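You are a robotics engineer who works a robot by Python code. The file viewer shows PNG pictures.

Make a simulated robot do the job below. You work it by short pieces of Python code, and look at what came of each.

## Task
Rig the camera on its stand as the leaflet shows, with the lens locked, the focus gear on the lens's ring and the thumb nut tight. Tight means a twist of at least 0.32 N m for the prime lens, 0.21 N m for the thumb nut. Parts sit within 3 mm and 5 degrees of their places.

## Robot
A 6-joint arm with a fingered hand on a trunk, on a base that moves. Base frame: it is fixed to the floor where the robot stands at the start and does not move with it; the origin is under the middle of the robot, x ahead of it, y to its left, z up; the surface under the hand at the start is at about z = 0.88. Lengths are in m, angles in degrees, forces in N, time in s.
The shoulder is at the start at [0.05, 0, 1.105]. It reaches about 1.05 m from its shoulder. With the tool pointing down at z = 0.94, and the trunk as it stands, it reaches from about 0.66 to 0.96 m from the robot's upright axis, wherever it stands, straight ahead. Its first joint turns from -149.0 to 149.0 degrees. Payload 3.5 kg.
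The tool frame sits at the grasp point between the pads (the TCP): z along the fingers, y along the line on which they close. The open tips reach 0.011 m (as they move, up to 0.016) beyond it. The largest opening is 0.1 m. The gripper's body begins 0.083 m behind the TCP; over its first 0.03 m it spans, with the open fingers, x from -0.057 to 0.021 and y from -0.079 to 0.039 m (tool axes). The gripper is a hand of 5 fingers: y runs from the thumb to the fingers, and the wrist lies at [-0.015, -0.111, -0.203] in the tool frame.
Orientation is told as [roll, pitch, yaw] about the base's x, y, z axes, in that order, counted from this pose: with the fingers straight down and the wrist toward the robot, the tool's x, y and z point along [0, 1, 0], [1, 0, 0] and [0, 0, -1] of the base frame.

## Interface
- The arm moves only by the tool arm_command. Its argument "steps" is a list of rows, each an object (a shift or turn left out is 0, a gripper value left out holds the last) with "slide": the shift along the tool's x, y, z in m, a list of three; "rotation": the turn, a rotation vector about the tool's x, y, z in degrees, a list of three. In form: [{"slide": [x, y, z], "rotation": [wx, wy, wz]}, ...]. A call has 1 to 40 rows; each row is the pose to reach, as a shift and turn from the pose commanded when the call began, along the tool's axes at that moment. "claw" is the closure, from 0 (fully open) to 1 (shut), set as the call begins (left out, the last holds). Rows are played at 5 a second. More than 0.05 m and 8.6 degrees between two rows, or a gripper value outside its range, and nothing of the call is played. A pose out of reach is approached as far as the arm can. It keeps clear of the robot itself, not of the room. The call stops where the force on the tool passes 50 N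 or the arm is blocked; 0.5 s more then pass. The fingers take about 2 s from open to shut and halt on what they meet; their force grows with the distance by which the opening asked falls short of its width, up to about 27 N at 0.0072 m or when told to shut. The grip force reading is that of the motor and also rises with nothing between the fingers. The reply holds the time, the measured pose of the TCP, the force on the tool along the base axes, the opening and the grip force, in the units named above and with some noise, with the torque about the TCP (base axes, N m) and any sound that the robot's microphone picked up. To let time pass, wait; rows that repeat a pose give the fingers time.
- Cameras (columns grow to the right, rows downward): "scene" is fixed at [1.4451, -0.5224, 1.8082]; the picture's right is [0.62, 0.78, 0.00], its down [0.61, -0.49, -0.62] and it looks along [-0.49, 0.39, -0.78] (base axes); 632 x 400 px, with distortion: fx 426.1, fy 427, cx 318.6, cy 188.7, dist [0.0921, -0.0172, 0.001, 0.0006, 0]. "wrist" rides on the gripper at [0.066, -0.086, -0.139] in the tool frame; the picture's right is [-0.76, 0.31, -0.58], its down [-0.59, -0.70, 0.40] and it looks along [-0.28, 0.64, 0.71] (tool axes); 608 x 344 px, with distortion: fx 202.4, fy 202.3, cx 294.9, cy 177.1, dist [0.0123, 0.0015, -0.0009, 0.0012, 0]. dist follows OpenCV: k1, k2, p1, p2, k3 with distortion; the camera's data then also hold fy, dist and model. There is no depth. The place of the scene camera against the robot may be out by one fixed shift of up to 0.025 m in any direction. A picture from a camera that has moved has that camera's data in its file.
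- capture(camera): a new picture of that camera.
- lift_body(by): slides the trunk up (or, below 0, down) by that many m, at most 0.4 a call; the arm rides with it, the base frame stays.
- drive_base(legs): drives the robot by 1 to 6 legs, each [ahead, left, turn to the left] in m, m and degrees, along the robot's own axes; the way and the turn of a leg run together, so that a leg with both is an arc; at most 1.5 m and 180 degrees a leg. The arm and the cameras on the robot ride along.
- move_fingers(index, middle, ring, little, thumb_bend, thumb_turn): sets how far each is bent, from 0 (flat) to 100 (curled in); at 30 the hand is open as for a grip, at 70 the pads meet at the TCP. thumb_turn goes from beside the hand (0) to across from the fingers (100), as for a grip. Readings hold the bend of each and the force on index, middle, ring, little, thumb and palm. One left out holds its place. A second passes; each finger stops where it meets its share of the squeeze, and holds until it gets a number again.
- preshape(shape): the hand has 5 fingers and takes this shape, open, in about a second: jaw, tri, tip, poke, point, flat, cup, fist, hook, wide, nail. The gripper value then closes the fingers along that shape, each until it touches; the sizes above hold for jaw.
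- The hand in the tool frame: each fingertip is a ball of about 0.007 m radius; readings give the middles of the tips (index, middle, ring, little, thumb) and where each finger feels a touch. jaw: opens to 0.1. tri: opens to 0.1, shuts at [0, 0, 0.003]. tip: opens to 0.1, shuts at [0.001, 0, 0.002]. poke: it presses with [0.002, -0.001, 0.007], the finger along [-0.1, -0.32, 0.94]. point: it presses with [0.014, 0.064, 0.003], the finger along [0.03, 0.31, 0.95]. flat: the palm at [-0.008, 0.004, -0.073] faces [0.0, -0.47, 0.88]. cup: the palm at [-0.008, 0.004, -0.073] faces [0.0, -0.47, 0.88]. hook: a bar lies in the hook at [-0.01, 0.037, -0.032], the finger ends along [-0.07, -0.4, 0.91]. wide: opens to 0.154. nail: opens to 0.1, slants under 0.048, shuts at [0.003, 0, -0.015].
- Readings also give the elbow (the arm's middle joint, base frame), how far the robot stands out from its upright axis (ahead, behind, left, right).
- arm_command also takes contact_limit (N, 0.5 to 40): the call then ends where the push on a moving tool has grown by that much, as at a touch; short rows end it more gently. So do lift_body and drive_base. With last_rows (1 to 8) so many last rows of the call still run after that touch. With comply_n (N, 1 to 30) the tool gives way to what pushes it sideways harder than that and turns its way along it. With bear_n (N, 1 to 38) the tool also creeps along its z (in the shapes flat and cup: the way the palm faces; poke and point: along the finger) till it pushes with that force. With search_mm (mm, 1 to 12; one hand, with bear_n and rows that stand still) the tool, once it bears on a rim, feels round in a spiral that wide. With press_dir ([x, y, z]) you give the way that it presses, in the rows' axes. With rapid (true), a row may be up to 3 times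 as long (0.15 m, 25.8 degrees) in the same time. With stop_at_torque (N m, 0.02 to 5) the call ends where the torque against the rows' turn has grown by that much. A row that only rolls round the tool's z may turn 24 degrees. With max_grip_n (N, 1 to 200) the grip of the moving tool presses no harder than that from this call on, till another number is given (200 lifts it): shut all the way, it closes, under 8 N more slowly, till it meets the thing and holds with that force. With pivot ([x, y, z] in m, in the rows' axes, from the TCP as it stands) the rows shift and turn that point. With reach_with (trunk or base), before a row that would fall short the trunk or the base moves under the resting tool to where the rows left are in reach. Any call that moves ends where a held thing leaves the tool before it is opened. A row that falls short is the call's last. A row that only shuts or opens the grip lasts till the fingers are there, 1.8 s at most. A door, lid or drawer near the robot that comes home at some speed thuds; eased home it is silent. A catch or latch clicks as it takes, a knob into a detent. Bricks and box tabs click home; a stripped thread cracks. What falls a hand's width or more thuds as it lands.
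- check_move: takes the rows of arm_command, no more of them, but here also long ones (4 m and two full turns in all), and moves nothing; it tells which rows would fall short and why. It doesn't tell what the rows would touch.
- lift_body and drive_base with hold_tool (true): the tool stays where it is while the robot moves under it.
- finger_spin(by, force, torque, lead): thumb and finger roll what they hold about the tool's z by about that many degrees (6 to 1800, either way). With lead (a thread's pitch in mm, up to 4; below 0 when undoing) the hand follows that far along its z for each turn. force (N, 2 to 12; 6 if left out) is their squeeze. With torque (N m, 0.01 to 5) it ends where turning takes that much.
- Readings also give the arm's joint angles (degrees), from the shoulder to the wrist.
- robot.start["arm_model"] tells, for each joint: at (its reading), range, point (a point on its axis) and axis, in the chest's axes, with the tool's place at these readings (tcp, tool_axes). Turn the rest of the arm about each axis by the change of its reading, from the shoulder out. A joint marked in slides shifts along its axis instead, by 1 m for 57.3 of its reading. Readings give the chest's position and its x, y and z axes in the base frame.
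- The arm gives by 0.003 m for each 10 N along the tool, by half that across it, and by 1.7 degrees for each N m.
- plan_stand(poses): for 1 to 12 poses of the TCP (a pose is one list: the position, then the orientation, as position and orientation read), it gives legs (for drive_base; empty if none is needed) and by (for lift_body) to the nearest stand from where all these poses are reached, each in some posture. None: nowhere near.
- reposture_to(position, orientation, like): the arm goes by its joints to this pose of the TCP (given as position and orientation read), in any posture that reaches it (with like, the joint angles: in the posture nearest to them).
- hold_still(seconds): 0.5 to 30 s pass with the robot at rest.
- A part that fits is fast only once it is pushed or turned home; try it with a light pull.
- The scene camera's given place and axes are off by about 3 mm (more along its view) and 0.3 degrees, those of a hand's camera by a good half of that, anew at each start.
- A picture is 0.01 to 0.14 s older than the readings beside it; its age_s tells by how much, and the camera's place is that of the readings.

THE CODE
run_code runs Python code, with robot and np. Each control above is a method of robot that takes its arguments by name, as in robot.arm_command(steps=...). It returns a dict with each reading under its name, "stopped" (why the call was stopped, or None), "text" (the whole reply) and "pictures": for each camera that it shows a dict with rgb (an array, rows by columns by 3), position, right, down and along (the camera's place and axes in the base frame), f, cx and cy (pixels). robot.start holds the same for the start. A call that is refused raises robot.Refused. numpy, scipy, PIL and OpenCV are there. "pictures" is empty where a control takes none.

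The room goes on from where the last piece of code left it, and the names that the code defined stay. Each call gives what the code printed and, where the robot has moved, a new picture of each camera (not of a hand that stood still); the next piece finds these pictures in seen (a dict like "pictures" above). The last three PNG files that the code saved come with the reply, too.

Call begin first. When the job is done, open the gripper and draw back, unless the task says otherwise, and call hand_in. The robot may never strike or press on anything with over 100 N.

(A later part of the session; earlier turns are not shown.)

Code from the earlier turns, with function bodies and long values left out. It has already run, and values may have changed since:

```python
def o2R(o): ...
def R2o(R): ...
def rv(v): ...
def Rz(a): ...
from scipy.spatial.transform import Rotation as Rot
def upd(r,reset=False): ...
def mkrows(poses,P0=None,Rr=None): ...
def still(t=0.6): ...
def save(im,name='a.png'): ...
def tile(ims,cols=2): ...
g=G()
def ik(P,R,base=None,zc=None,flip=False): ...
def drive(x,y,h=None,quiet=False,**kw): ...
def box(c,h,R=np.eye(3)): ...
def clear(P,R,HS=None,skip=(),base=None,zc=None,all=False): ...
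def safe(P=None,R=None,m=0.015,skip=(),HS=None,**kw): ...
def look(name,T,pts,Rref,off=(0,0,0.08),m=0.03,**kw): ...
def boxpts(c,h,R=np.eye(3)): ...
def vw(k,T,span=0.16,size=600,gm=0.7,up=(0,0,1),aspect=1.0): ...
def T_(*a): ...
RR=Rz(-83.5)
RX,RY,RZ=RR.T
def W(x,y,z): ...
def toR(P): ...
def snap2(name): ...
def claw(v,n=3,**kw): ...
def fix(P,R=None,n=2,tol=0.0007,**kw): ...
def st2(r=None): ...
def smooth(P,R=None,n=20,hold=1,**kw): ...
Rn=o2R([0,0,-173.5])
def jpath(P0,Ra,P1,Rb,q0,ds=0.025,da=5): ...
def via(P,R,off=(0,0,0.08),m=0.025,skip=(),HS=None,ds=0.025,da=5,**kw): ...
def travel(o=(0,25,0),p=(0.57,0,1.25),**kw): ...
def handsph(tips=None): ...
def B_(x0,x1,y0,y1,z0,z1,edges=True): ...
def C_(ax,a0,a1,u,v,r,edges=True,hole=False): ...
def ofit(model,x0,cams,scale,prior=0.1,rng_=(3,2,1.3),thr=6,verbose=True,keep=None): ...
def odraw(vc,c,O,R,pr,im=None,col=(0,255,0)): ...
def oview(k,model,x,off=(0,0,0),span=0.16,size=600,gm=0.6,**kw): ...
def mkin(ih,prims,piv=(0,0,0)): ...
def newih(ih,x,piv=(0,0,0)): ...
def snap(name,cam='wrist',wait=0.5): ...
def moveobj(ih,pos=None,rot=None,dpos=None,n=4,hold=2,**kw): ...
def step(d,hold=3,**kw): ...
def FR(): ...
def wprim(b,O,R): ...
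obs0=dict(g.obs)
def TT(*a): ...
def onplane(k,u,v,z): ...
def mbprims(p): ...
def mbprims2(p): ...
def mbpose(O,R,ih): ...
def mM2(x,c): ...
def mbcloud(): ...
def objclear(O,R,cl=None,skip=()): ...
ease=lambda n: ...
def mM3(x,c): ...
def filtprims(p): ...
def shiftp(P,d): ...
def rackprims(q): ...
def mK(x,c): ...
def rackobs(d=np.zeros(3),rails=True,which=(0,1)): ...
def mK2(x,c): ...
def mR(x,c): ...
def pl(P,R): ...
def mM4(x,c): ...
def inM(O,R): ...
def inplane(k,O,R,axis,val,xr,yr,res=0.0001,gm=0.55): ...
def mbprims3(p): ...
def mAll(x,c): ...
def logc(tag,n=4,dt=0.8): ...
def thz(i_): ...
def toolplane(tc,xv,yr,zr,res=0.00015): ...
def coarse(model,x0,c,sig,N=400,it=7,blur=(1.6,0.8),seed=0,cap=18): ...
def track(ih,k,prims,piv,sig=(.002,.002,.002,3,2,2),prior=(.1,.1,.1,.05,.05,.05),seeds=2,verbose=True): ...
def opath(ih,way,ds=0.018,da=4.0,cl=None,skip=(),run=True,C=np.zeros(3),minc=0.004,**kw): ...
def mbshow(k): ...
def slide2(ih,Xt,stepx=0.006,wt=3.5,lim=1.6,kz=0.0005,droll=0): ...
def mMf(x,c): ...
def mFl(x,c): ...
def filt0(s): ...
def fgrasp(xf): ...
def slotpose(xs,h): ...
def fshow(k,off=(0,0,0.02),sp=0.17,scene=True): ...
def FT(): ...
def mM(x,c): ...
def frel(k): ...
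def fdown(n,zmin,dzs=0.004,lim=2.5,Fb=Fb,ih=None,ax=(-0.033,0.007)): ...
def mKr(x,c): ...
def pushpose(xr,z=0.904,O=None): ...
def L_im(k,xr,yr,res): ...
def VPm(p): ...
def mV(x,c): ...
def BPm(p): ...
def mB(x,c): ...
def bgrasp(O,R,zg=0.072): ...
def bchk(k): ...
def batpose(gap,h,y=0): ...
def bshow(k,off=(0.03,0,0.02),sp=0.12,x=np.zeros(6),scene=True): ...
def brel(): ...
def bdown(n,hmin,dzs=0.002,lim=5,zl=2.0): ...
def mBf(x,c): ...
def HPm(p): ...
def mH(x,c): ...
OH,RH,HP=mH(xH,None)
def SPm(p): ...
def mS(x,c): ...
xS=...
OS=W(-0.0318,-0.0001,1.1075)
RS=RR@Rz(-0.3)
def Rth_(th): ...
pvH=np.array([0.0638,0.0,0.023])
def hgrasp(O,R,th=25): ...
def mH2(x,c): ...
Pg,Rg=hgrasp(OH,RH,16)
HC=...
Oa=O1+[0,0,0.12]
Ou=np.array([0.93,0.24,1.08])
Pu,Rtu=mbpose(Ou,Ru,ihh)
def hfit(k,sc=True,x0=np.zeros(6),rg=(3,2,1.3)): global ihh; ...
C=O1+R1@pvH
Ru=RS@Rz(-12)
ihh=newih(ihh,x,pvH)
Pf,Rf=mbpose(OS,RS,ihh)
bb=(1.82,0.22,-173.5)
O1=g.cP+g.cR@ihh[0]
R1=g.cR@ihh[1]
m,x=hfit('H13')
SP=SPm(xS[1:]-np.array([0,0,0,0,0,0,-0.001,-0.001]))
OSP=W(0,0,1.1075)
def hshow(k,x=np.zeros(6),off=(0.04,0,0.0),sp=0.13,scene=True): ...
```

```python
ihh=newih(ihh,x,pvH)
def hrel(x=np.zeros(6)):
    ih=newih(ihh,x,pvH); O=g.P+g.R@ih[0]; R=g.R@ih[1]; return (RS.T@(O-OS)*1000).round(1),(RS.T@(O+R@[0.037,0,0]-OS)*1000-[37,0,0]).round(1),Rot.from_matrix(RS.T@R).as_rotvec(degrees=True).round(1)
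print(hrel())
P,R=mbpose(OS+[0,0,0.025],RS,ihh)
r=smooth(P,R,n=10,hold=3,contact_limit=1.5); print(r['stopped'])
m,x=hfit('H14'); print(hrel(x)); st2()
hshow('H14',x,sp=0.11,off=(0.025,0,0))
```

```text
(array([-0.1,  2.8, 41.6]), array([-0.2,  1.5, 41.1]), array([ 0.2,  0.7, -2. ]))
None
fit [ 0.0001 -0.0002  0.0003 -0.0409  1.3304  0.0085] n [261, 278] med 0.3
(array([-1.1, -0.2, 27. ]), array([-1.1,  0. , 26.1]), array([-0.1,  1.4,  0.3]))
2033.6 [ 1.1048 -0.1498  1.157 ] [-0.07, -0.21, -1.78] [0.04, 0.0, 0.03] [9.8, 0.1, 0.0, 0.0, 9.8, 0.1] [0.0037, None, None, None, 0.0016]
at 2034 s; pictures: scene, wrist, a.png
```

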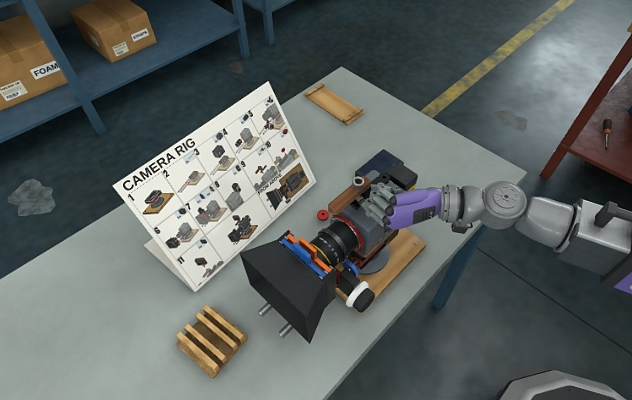

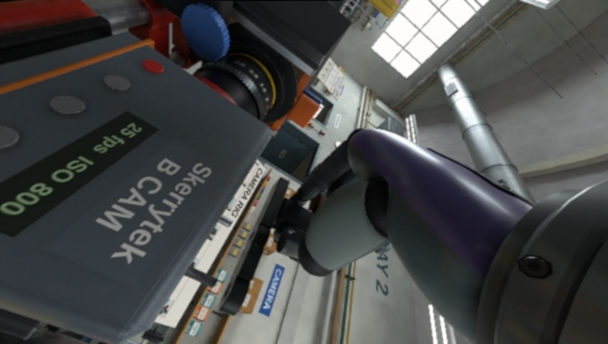

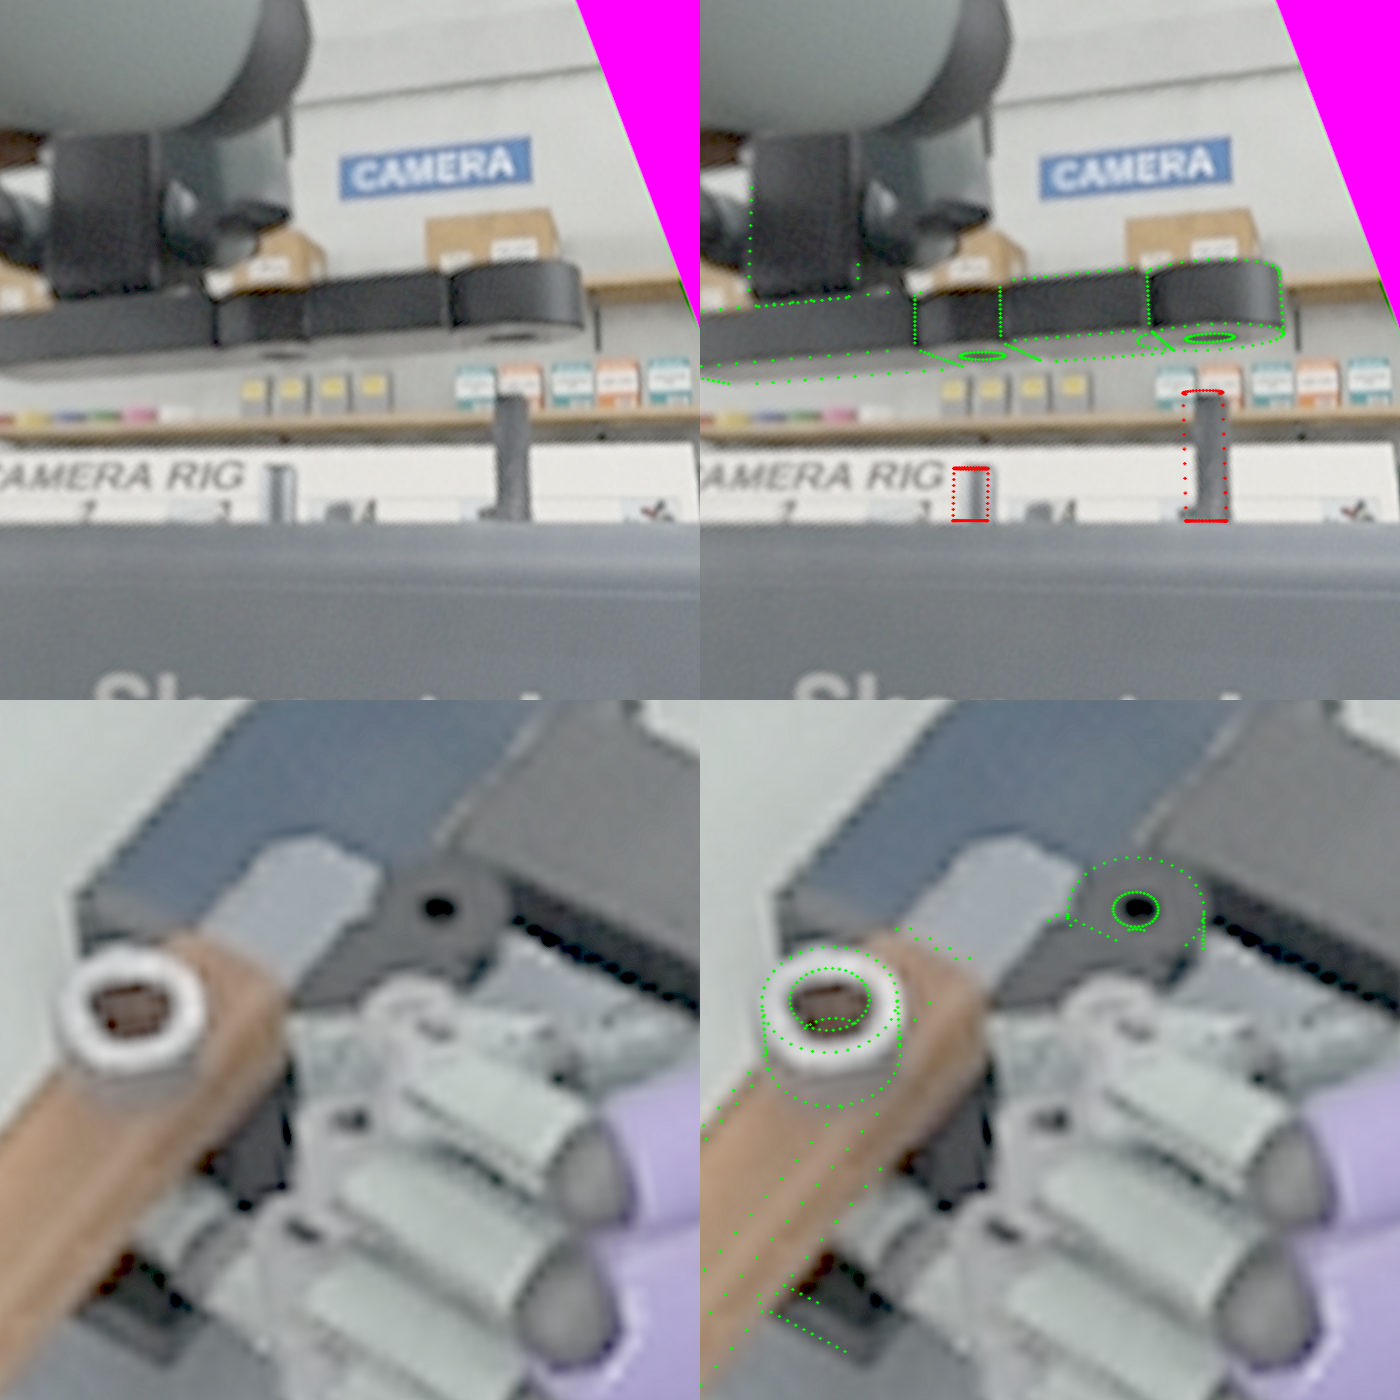

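```python
ihh=newih(ihh,x,pvH)
r=moveobj(ihh,rot=[0,-0.2,-0.3],dpos=[0.0003,0,-0.002],n=3,hold=4); Fb=np.array([0,0,-1.35]); print(hrel(),FR()-Fb)
def hw(k='Htmp'):
    snap(k,wait=0); m=mkin(ihh,HP,pvH); return ofit(m,np.zeros(6),[g.snaps[k]],[0.001,0.0003,0.001,0.3,1.5,0.3],rng_=(3,2,1.3),prior=0.6,verbose=False)
for i in range(9):
    F=step([0,0,-0.0012],hold=3); x=hw()
    print(i,hrel(x),np.round(F-Fb,2),x[4].round(1))
    if (F-Fb)[2]>0.9 or x[4]>2.0: break
m,x=hfit('H15'); print(hrel(x)); hshow('H15',x,sp=0.11,off=(0.025,0,0))
```

```text
(array([-1.2, -0.4, 24.6]), array([-1.2, -0.4, 24.7]), array([ 0.2, -0.2, -0.1])) [0.1163 0.1377 0.12  ]
0 (array([-0.8, -1.1, 24.1]), array([-0.8, -0.8, 24.3]), array([ 0.1, -0.4,  0.5])) [0.12 0.25 0.14] -0.1
1 (array([-0.8, -0.8, 23.7]), array([-0.8, -0.4, 23.9]), array([ 0.1, -0.3,  0.5])) [ 0.04 -0.14  0.3 ] -0.0
2 (array([-1. ,  0.4, 21.9]), array([-1. ,  0.8, 22. ]), array([ 0. , -0.3,  0.6])) [ 0.07 -0.01 -0.09] -0.0
3 (array([ 0.2, -0.4, 20.9]), array([ 0.2,  0. , 21. ]), array([-0. , -0.2,  0.7])) [-0.2   0.12 -0.04] 0.0
4 (array([-0.5,  0.5, 19.3]), array([-0.5,  0.9, 19.4]), array([-0.2, -0.2,  0.6])) [-0.08  0.17  0.08] 0.1
5 (array([-1.9, -1.4, 18.2]), array([-1.9, -1.1, 18.3]), array([-0.2, -0.2,  0.4])) [-0.2   0.04 -0.07] 0.0
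6 (array([-1.9, -1.2, 18.3]), array([-1.9, -0.9, 18.1]), array([-0.5,  0.3,  0.4])) [0.75 0.11 0.29] 0.6
7 (array([-1.4,  0.4, 16.4]), array([-1.4,  0.7, 15.7]), array([-0.8,  1.1,  0.4])) [-0.   -0.3   0.44] 1.3
8 (array([ 0.1, -1.2, 14.4]), array([ 0.1, -0.7, 14.6]), array([-0.8, -0.3,  0.8])) [-0.39 -0.22  0.2 ] -0.2
fit [-0.0001  0.0004 -0.0003 -0.9702 -0.1134  0.0236] n [243, 253] med 0.31
(array([-0.1,  0.1, 14.3]), array([-0.1,  0.1, 14.5]), array([-0.8, -0.3, -0.1]))
at 2044 s; pictures: scene, wrist, a.png
```

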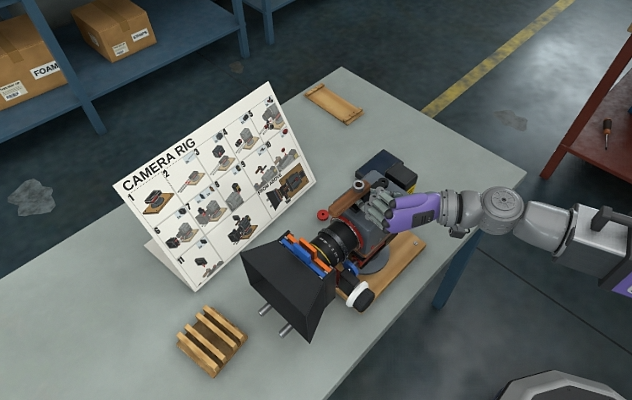

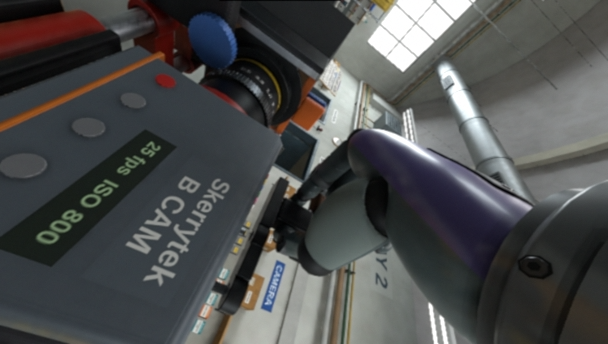

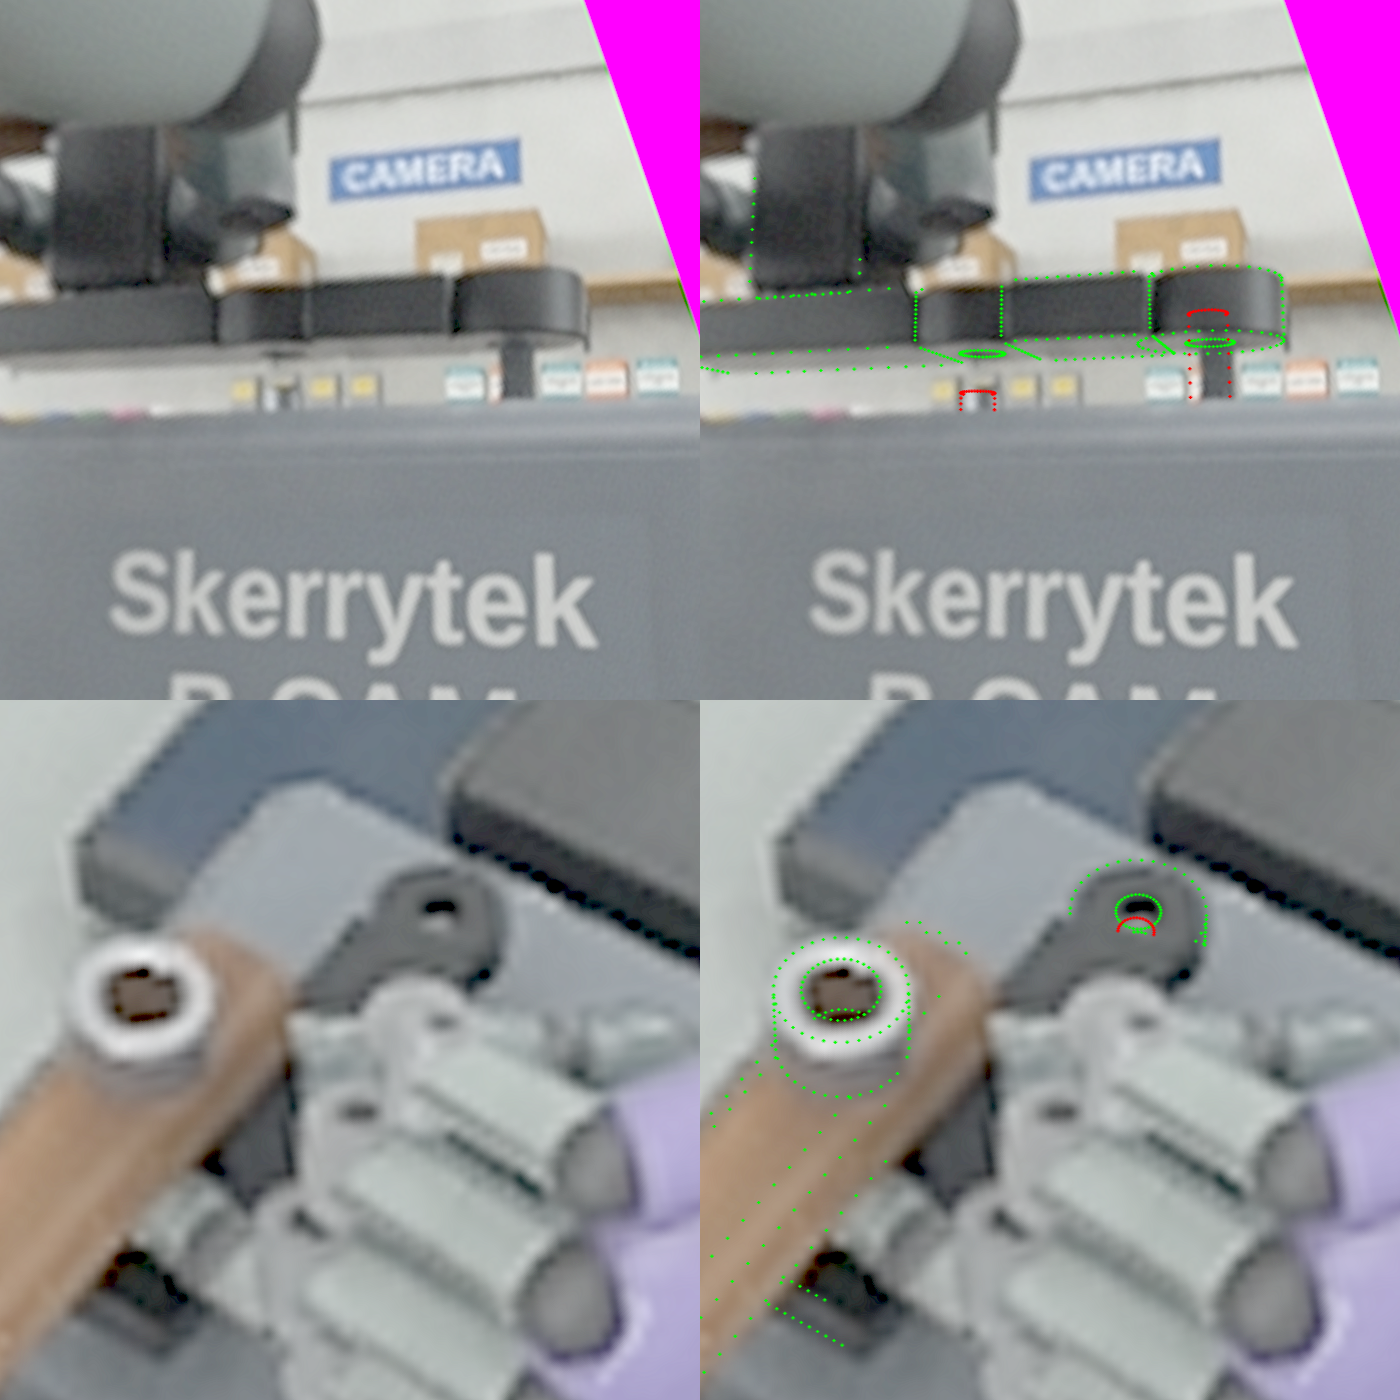

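```python
for i in range(16):
    F=step([0,0,-0.0012],hold=3); x=hw()
    print(i,hrel(x),np.round(F-Fb,2),x[4].round(1))
    if (F-Fb)[2]>1.8 or abs(x[4])>3.0: break
m,x=hfit('H16'); print(hrel(x)); hshow('H16',x,sp=0.11,off=(0.025,0,0))
```

```text
0 (array([-0. , -0.8, 12.1]), array([-0. , -0.6, 12.5]), array([-0.3, -0.7,  0.2])) [-0.07  0.3  -0.06] -0.5
1 (array([-0.5, -0.2, 13. ]), array([-0.5, -0.1, 12.8]), array([-0.5,  0.3,  0.2])) [ 0.35 -0.03 -0.07] 0.5
2 (array([-0.7, -1.6, 10.7]), array([-0.7, -1.3, 10.5]), array([-0.9,  0.2,  0.3])) [-0.21 -0.14  0.01] 0.5
3 (array([-0.9, -0.8, 10.2]), array([-0.9, -0.7, 10.1]), array([-1. ,  0.2,  0.2])) [ 0.35 -0.17  0.26] 0.4
4 (array([-0.7, -1.4,  8.8]), array([-0.7, -1.2,  8.8]), array([-2.4, -0. ,  0.3])) [-0.06  0.06 -0.1 ] 0.2
5 (array([-0.5, -1. ,  8.9]), array([-0.5, -0.9,  8.9]), array([-9.2, -0. ,  0. ])) [ 0.01  0.02 -0.22] 0.2
6 (array([-0.2,  1.1,  6.5]), array([-0.2,  1.2,  6.1]), array([3.9, 0.5, 0.1])) [-0.15 -0.03  0.27] 0.8
7 (array([-0.3, -1.4,  6. ]), array([-0.3, -0.9,  6.4]), array([ 0.1, -0.6,  0.7])) [-0.02  0.06  0.09] -0.4
8 (array([-0.8, -1.6,  1.8]), array([-0.8, -1.7,  2.5]), array([ 0.1, -1.1, -0. ])) [0.36 0.4  0.07] -0.8
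9 (array([ 0.2, -1.6,  1.5]), array([ 0.2, -1.7,  2. ]), array([ 0.1, -0.8, -0.2])) [-0.36  0.65 -0.27] -0.5
10 (array([ 0. , -0.5,  0.7]), array([ 0. , -0.6,  1.1]), array([ 0.1, -0.7, -0.2])) [-0.3   0.54 -0.07] -0.4
11 (array([ 0.4, -0. , -0.4]), array([ 0.4, -0.6, -0.2]), array([ 0.2, -0.3, -0.9])) [0.28 0.38 0.94] -0.1
12 (array([ 0.8, -0. , -0. ]), array([ 0.8, -0.2,  0.2]), array([-0.1, -0.4, -0.2])) [-0.28 -0.4   5.24] -0.1
fit [ 0.0006 -0.0006  0.0017 -0.3793  0.2129 -1.3391] n [65, 270] med 0.27
(array([0.7, 0.6, 0.3]), array([ 0.7, -0.3,  0.3]), array([-0.5, -0.1, -1.4]))
at 2056 s; pictures: scene, wrist, a.png
```

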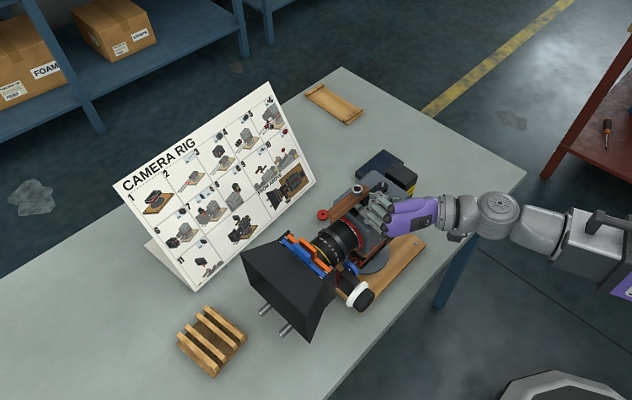

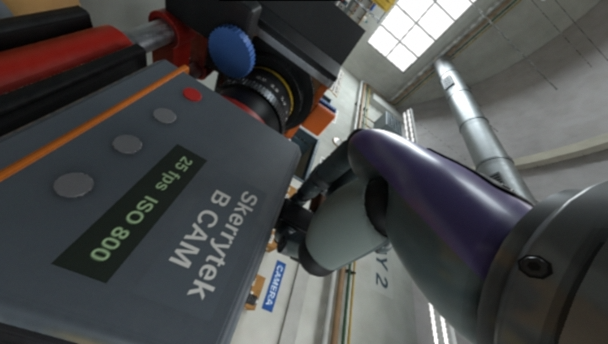

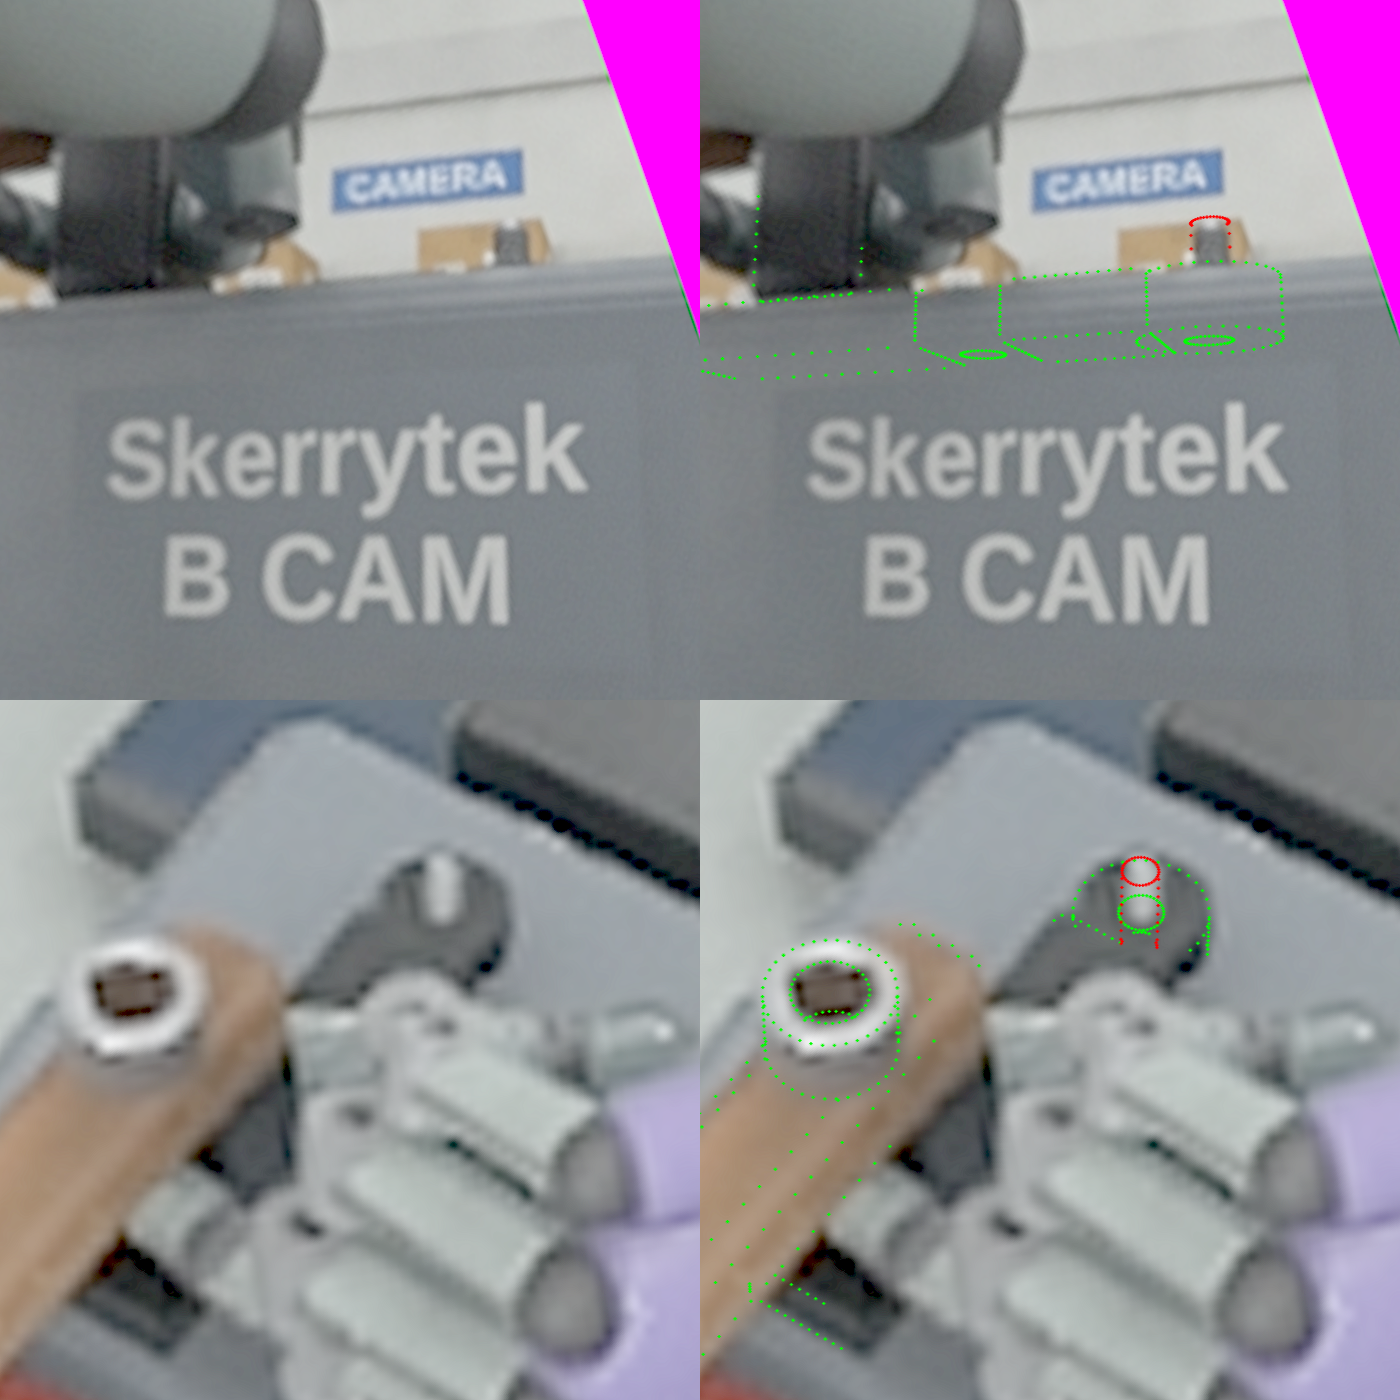

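```python
F=step([0,0,0.001],hold=3); print(F)
r=claw(0.68,5); st2(); inM(OS,RS)
r=smooth(g.cP+RY*0.03+[0,0,0.002],g.cR,n=8,hold=1,contact_limit=2); print(r['stopped'])
r=smooth(g.cP+RY*0.04+[0,0,0.06],g.cR,n=8,hold=2,contact_limit=2); print(r['stopped'])
obs0['hbase']=wprim(B_(-0.011,0.09,-0.011,0.011,0,0.0095),OS,RS); obs0['hpost']=wprim(B_(0.053,0.074,-0.01,0.01,0,0.04),OS,RS)
obs0['hgrip']=wprim(B_(0.053,0.15,-0.011,0.011,0.039,0.06),OS,RS); obs0['hsock']=wprim(B_(0.071,0.091,-0.01,0.01,0.059,0.072),OS,RS)
obs0['stud']=wprim(B_(-0.003,0.003,-0.003,0.003,0,0.02),OS,RS)
for k in ('hbase','hpost','hgrip','hsock','stud'): g.obs[k]=obs0[k]
snap2('H17')
def mH3(x,c): return OS+RS@x[:3],RS@rv(x[3:6]),HP
x=ofit(mH3,np.zeros(6),[g.snaps['H17'],g.snaps['H17s']],[0.001]*3+[1]*3)
save(tile([oview(k,mH3,x,off=(0.06,0,0.025),span=0.19,size=700,gm=0.45) for k in ('H17','H17s')]))
```

```text
[ 1.1222 -0.309   2.18  ]
2059.1 [ 1.1029 -0.1502  1.1303] [0.02, -0.28, 0.25] [0.0, 0.02, 0.0] [0.1, 0.0, 0.0, 0.0, 0.0, 0.0] []
tips [[0.0871, -0.0016, 0.0237], [0.0511, 0.0332, 0.0358], [0.0454, 0.0392, 0.0512], [0.0449, 0.0463, 0.0609], [0.0396, -0.0004, 0.0216]]
touch []
None
Traceback (most recent call last):
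  File "code330", line 4, in <module>
    r=smooth(g.cP+RY*0.04+[0,0,0.06],g.cR,n=8,hold=2,contact_limit=2); print(r['stopped'])
  File "code83", line 6, in smooth
    if not c['text'].startswith('every row is in reach'): raise RuntimeError(c['text'])
                                                          ^^^^^^^^^^^^^^^^^^^^^^^^^^^^^
RuntimeError: would fall short: row 5, 6, 7, 8, 9, 10 (row 5: joint 3 at its end (1 is at the shoulder); short by 0.011 m and 0.0 degrees; the last pose is in reach with the trunk moved by -0.1 m; with reach_with the robot looks for a place from which the rows are in reach)
fingertips at the last pose, as now bent (base frame): [[1.172, -0.165, 1.194], [1.203, -0.125, 1.206], [1.208, -0.119, 1.222], [1.215, -0.118, 1.232], [1.168, -0.118, 1.192]]
at 2061 s; pictures: scene, wrist
```

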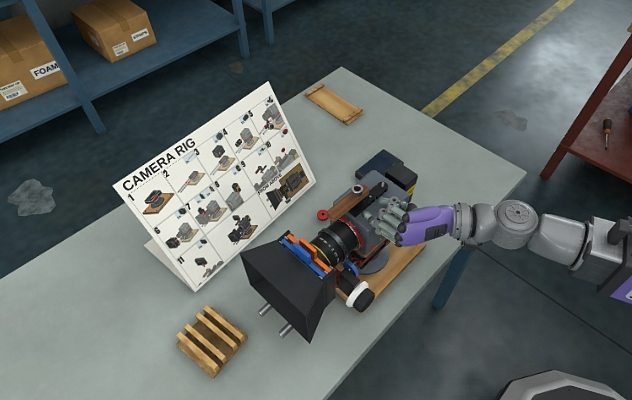

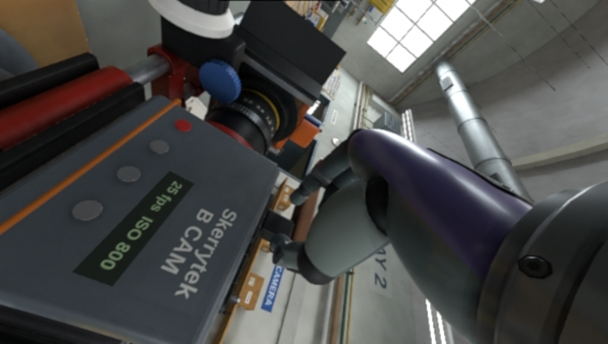

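```python
r=upd(robot.drive_base(legs=[[-0.10,0,0]]),reset=True); print(r['stopped'],r['robot x, y, heading'],toR(g.P))
r=smooth(g.cP+[0,0,0.09]-RY*0.02,g.cR,n=8,hold=2,contact_limit=3); print(r['stopped'])
obs0['hbase']=wprim(B_(-0.011,0.09,-0.011,0.011,0,0.0095),OS,RS); obs0['hpost']=wprim(B_(0.053,0.074,-0.01,0.01,0,0.04),OS,RS)
obs0['hgrip']=wprim(B_(0.053,0.15,-0.011,0.011,0.039,0.06),OS,RS); obs0['hsock']=wprim(B_(0.071,0.091,-0.01,0.01,0.059,0.072),OS,RS)
obs0['stud']=wprim(B_(-0.003,0.003,-0.003,0.003,0,0.02),OS,RS)
for k in ('hbase','hpost','hgrip','hsock','stud'): g.obs[k]=obs0[k]
snap2('H17')
def mH3(x,c): return OS+RS@x[:3],RS@rv(x[3:6]),HP
x=ofit(mH3,np.zeros(6),[g.snaps['H17'],g.snaps['H17s']],[0.001]*3+[1]*3)
save(tile([oview(k,mH3,x,off=(0.06,0,0.025),span=0.19,size=700,gm=0.45) for k in ('H17','H17s')]))
```

```text
None [1.9226, 0.2303, -173.6] [0.0317 0.1372 1.134 ]
None
fit [ 0.0006  0.0011  0.0007  0.4558 -0.1915 -0.7299] n [483, 430] med 0.28
at 2068 s; pictures: scene, wrist, a.png
```

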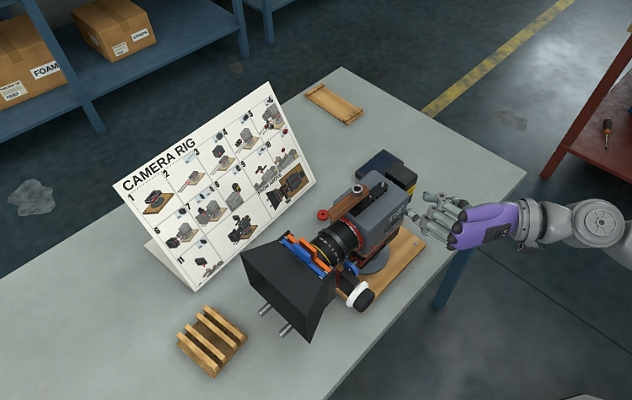

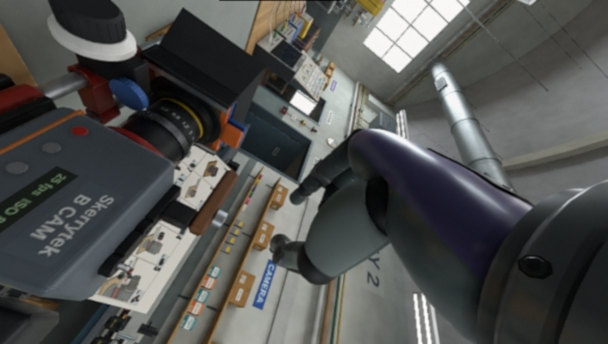

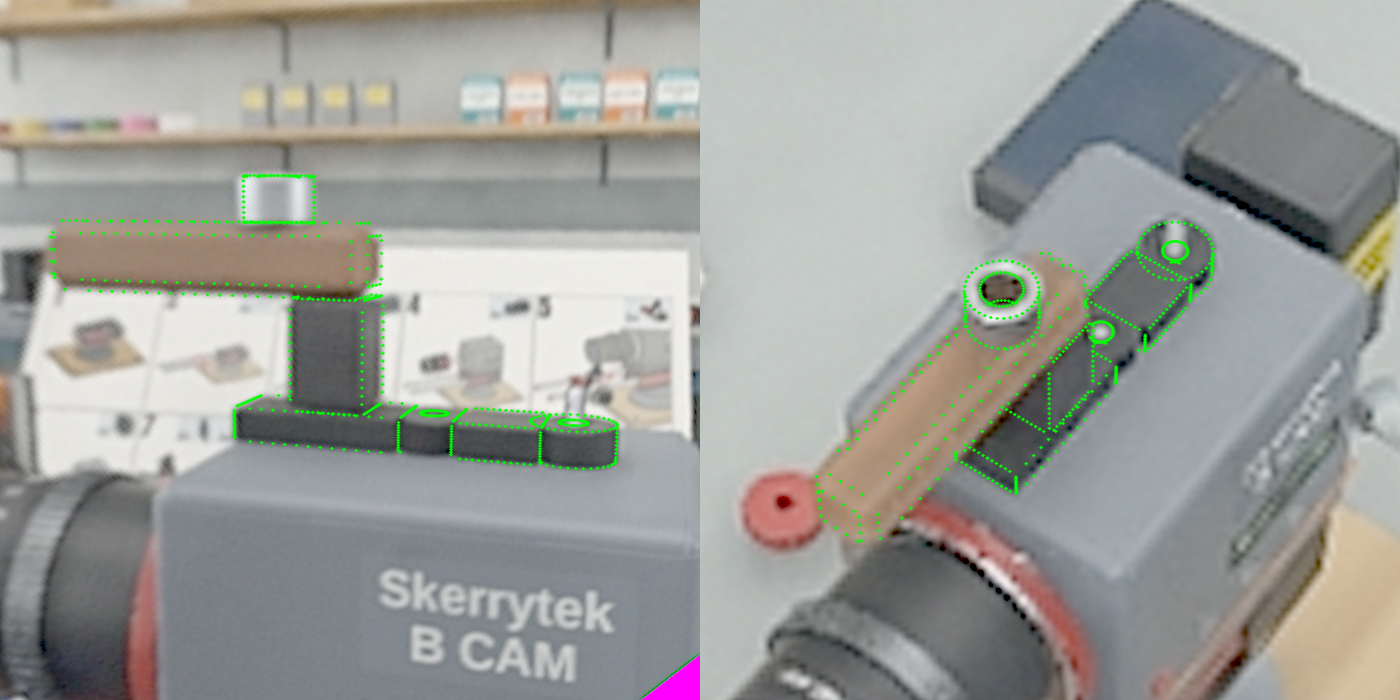

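```python
travel()
drive(1.62,0.42,-145,quiet=True); print(g.r['robot x, y, heading'],g.r['stands out'])
print(g.obs['nut'],g.obs['board'])
T=np.array([0.9625,-0.1228,0.897]); pts=boxpts(T,[0.02,0.02,0.02])
Rref=Rz(-140)@o2R([0,0,0])
c=look('N1',T,pts,Rref,vdir=[0,-1,-0.6],vtol=20,maxang=80,m=0.025,dmax=0.3)
c=look('N2',T,pts,Rref,vdir=[-0.2,-0.1,-1],vtol=20,maxang=80,m=0.025,dmax=0.3)
save(tile([vw(k,T,0.07,600,0.6)['rgb'] for k in ('N1','N2','v1','v3') if k in g.snaps]))
```

```text
[1.6177, 0.4183, -144.5] [0.645, 0.349, 0.31, 0.31]
{'c': array([ 0.9625, -0.1228,  0.895 ]), 'h': array([0.016, 0.016, 0.016]), 'R': array([[1., 0., 0.],
       [0., 1., 0.],
       [0., 0., 1.]])} {'c': array([ 1.0971, -0.1134,  0.889 ]), 'h': array([0.12 , 0.095, 0.01 ]), 'R': array([[ 0.1132,  0.9936,  0.    ],
       [-0.9936,  0.1132, -0.    ],
       [-0.    ,  0.    ,  1.    ]])}
N1 2.58 [ 0.9105 -0.1995  0.9382] [-31.7, -32.6, -63.3] [6.1, 77.7, 0.0, 17.3, 80.4, -60.2, -123.4]
N2 1.92 [ 0.897  -0.0127  0.9909] [-40.0, 20.0, -161.9] [-4.5, 89.0, 0.0, 16.9, -38.0, -81.0, 5.2]
at 2102 s; pictures: scene, wrist, a.png
```

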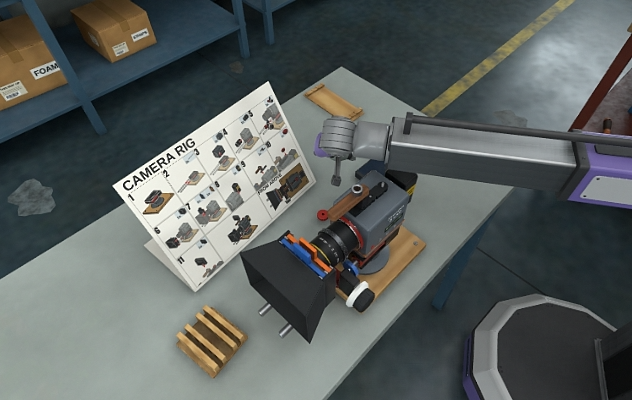

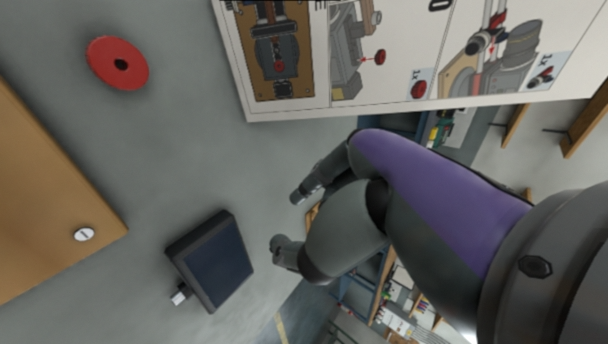

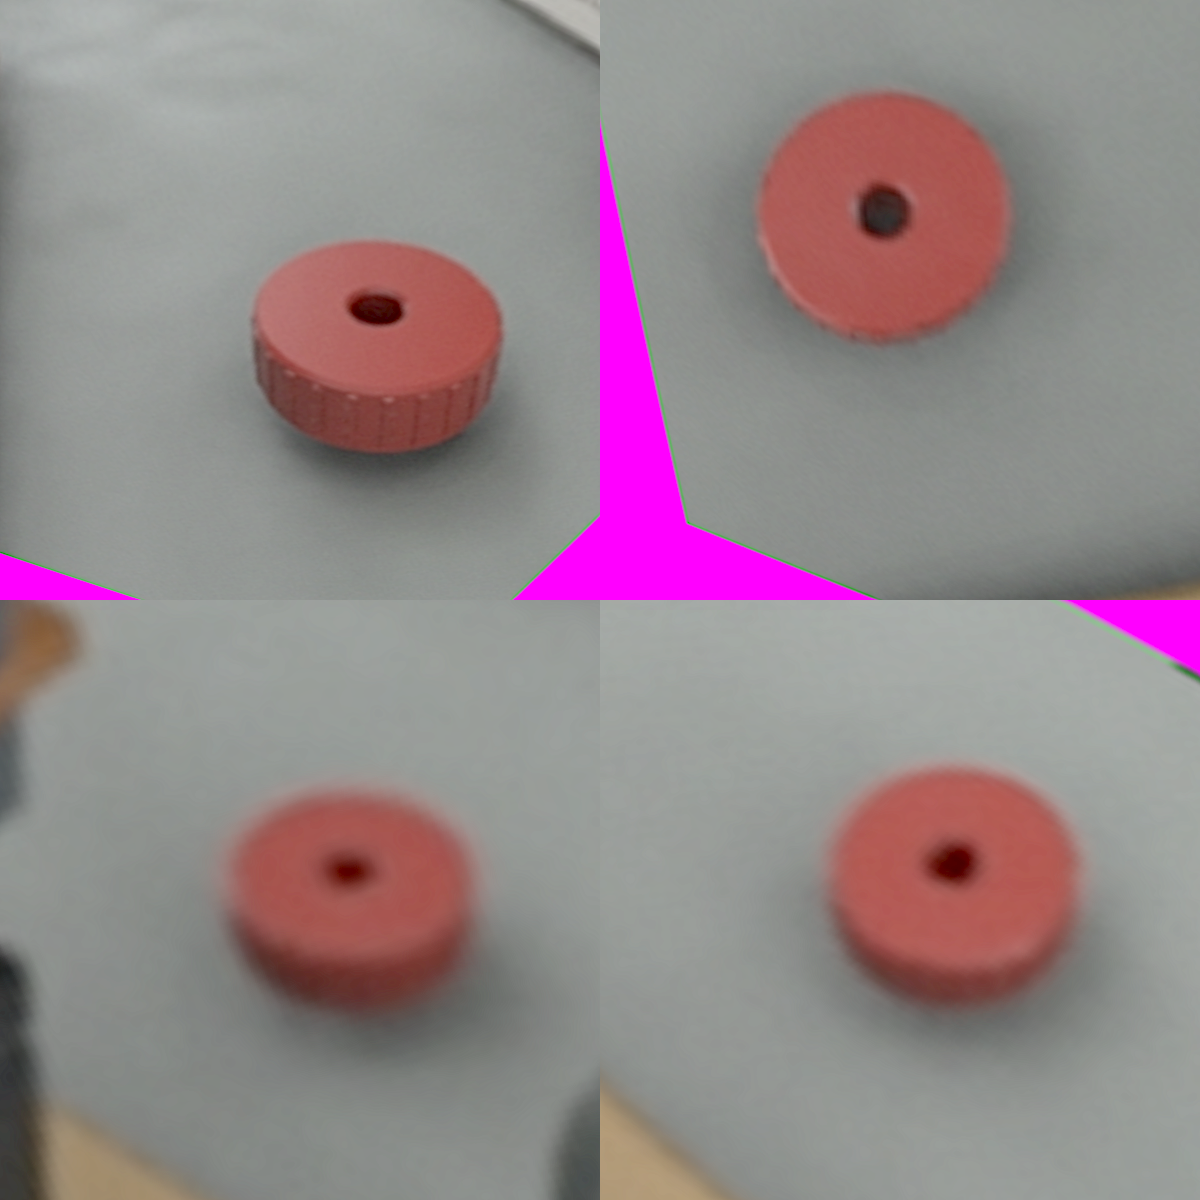

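```python
p=T_(('N1',376,308),('N2',284,210),('v1',348,272),('v3',352,262))
def NPm(q):
    r_,h,rh=q; return [C_('z',-h,0,0,0,r_),C_('z',-h,0,0,0,rh,hole=True)]
def mN(x,c): return np.array(x[:3]),np.eye(3),NPm(x[3:])
ks=('N1','N2','v1','v3')
xN=ofit(mN,np.r_[p,0.0148,0.011,0.0031],[g.snaps[k] for k in ks],[0.001]*6,rng_=(3,2,1.3),verbose=2)
print(toR(xN[:3]))
save(tile([oview(k,mN,xN,off=(0,0,-0.005),span=0.06,size=500) for k in ks]))
```

```text
[ 0.9524 -0.1245  0.8939] [array([ 5.2, -2.1]), array([-3.5, 12.5]), array([ 3.9, -0.3]), array([ 4.1, -1.1])]
fit [ 0.9528 -0.1242  0.8936  0.0149  0.0083  0.0029] n [86, 43, 106, 112] med 0.22
  sd [0.0001 0.0001 0.0001 0.0001 0.0004 0.0001]
[-0.0106 -0.1446  0.8936]
at 2102 s; pictures: a.png
```

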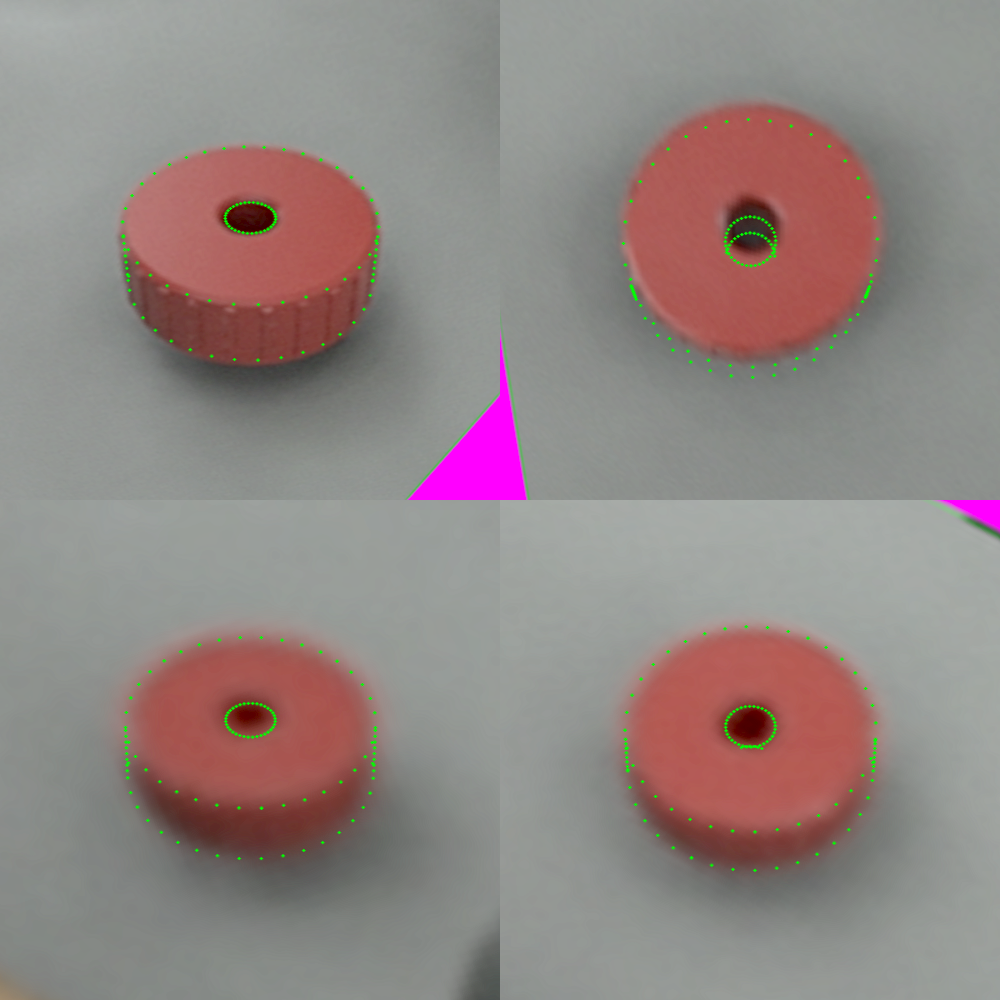

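```python
ON=np.array([0.9524,-0.1245,0.894]); NP=NPm([0.015,0.0095,0.0031])
g.obs['nut']=box(ON-[0,0,0.007],[0.015,0.015,0.007])
HS=handsph(); res=[]
for b in [(1.62,0.42,-145),(1.5,0.62,-125),(1.35,0.72,-115),(1.15,0.76,-103),(1.0,0.75,-92)]:
    for yaw in range(-160,-40,10):
        R=o2R([0,0,yaw]); P=ON+[0,0,-0.001]
        q,ok=ik(P,R,b,1.2); q2,ok2=ik(P+[0,0,0.3],R,b,1.2)
        if not(ok and ok2): continue
        cl=min(clear(P+[0,0,h],R,HS,('nut','table'),b,1.2) for h in (0,0.05,0.1,0.15,0.2))
        res.append((round(cl[0],3),cl[1],b,yaw,q.tolist()))
for a in sorted(res,key=lambda a:-a[0])[:14]: print(a)
```

```text
(0.033, 'board', (1.15, 0.76, -103), -70, [4.9, 82.4, 0.0, 17.3, 27.0, -54.7, -48.3])
(0.033, 'board', (1.0, 0.75, -92), -70, [5.7, 81.9, 0.0, 14.9, 21.4, -50.2, -36.8])
(0.027, 'board', (1.0, 0.75, -92), -60, [6.8, 82.1, 0.0, 15.6, 27.5, -54.9, -49.4])
(0.023, 'board', (1.0, 0.75, -92), -50, [7.7, 82.2, 0.0, 16.5, 31.9, -60.4, -60.4])
(0.02, 'cam', (1.15, 0.76, -103), -80, [3.8, 82.2, 0.0, 16.6, 20.7, -50.2, -35.6])
(0.02, 'cam', (1.0, 0.75, -92), -80, [4.3, 81.8, 0.0, 14.4, 13.5, -46.7, -22.5])
(0.007, 'batt', (1.62, 0.42, -145), -80, [3.2, 82.4, 0.0, 17.5, 36.3, -70.9, -76.9])
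(0.001, 'cam', (1.62, 0.42, -145), -90, [2.7, 82.2, 0.0, 16.4, 34.3, -64.7, -67.9])
(0.001, 'cam', (1.15, 0.76, -103), -90, [2.5, 82.1, 0.0, 16.1, 12.8, -46.8, -21.4])
(0.001, 'cam', (1.0, 0.75, -92), -90, [2.9, 81.7, 0.0, 14.0, 4.2, -44.9, -6.9])
(-0.014, 'cam', (1.62, 0.42, -145), -100, [2.0, 82.0, 0.0, 15.5, 31.0, -58.8, -57.8])
(-0.014, 'cam', (1.5, 0.62, -125), -100, [6.0, 82.5, 0.0, 17.9, 23.2, -51.9, -40.5])
(-0.014, 'cam', (1.35, 0.72, -115), -100, [3.4, 82.4, 0.0, 17.7, 14.9, -47.8, -25.0])
(-0.014, 'cam', (1.15, 0.76, -103), -100, [1.1, 82.1, 0.0, 15.7, 3.5, -45.2, -5.8])
at 2102 s; pictures: none, as the robot has not moved
```

```python
P1=g.cP+[0,0,0.25]
r=safe(P1,g.cR,m=0.015,quiet=True)
travel()
for p in [(1.66,0.68,-140),(1.4,0.92,-110),(1.0,0.92,-92),(1.0,0.76,-92)]:
    r=drive(*p,quiet=True)
    if r['stopped']: break
print(g.r['robot x, y, heading'])
Rn=o2R([0,0,-70]); 
def ngrasp(O,R): return O-[0,0,0.0042]-R@[-0.0003,-0.0025,0.003]
Pg=ngrasp(ON,Rn)
r=via(Pg+[0,0,0.22],Rn,m=0.025)
r=claw(0.52,4); print(r['gripper_width'],r['fingertips'])
r=safe(Pg+[0,0,0.035],Rn,m=0.015,quiet=True,hold=3,skip=('nut',))
fix(Pg+[0,0,0.035],Rn)
snap2('N3')
def mN2(x,c): return np.array(x[:3]),np.eye(3),NP
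x=ofit(mN2,ON,[g.snaps['N3']],[0.001,0.001,0.00002]); print(x-ON)
save(oview('N3',mN2,x,off=(0,0,0),span=0.1,size=600))
```

```text
Traceback (most recent call last):
  File "code335", line 3, in <module>
    travel()
    ~~~~~~^^
RuntimeError: no path
at 2104 s; pictures: scene, wrist
```

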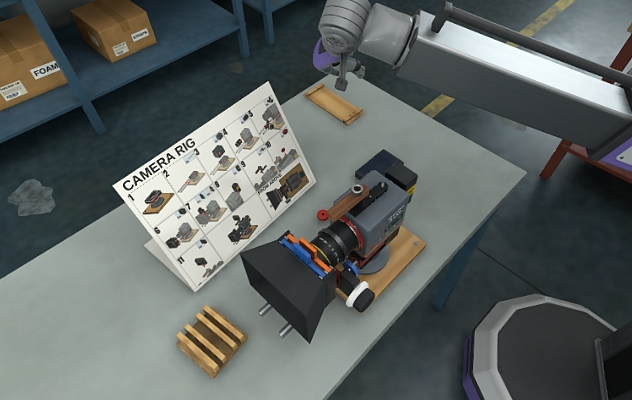

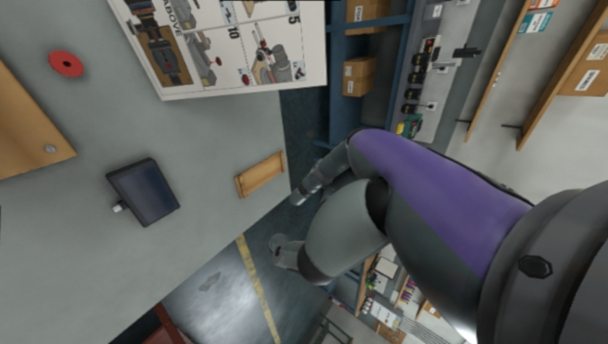

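```python
print(g.r['joint angles'],g.P,g.r['orientation'],clear(g.cP,g.cR,all=True))
b=g.r['robot x, y, heading']; Rb=Rz(b[2]); Pt=np.array([b[0],b[1],0])+Rb@[0.57,0,1.25]; Rt=Rb@o2R([0,25,0])
path,q1=jpath(g.cP,g.cR,Pt,Rt,np.array(g.r['joint angles']))
print(q1, None if path is None else (min(clear(p,r)for p,r in path),robot.check_move(steps=mkrows(path))['text'][:400]))
```

```text
[-4.6, 107.0, 0.0, 18.8, -37.6, -95.4, -5.8] [ 0.899  -0.0132  1.2405] [-40.0, 20.1, -161.9] {'hsock': 0.158, 'hgrip': 0.164, 'leaf': 0.176, 'hpost': 0.182}
None None
at 2104 s; pictures: none, as the robot has not moved
```

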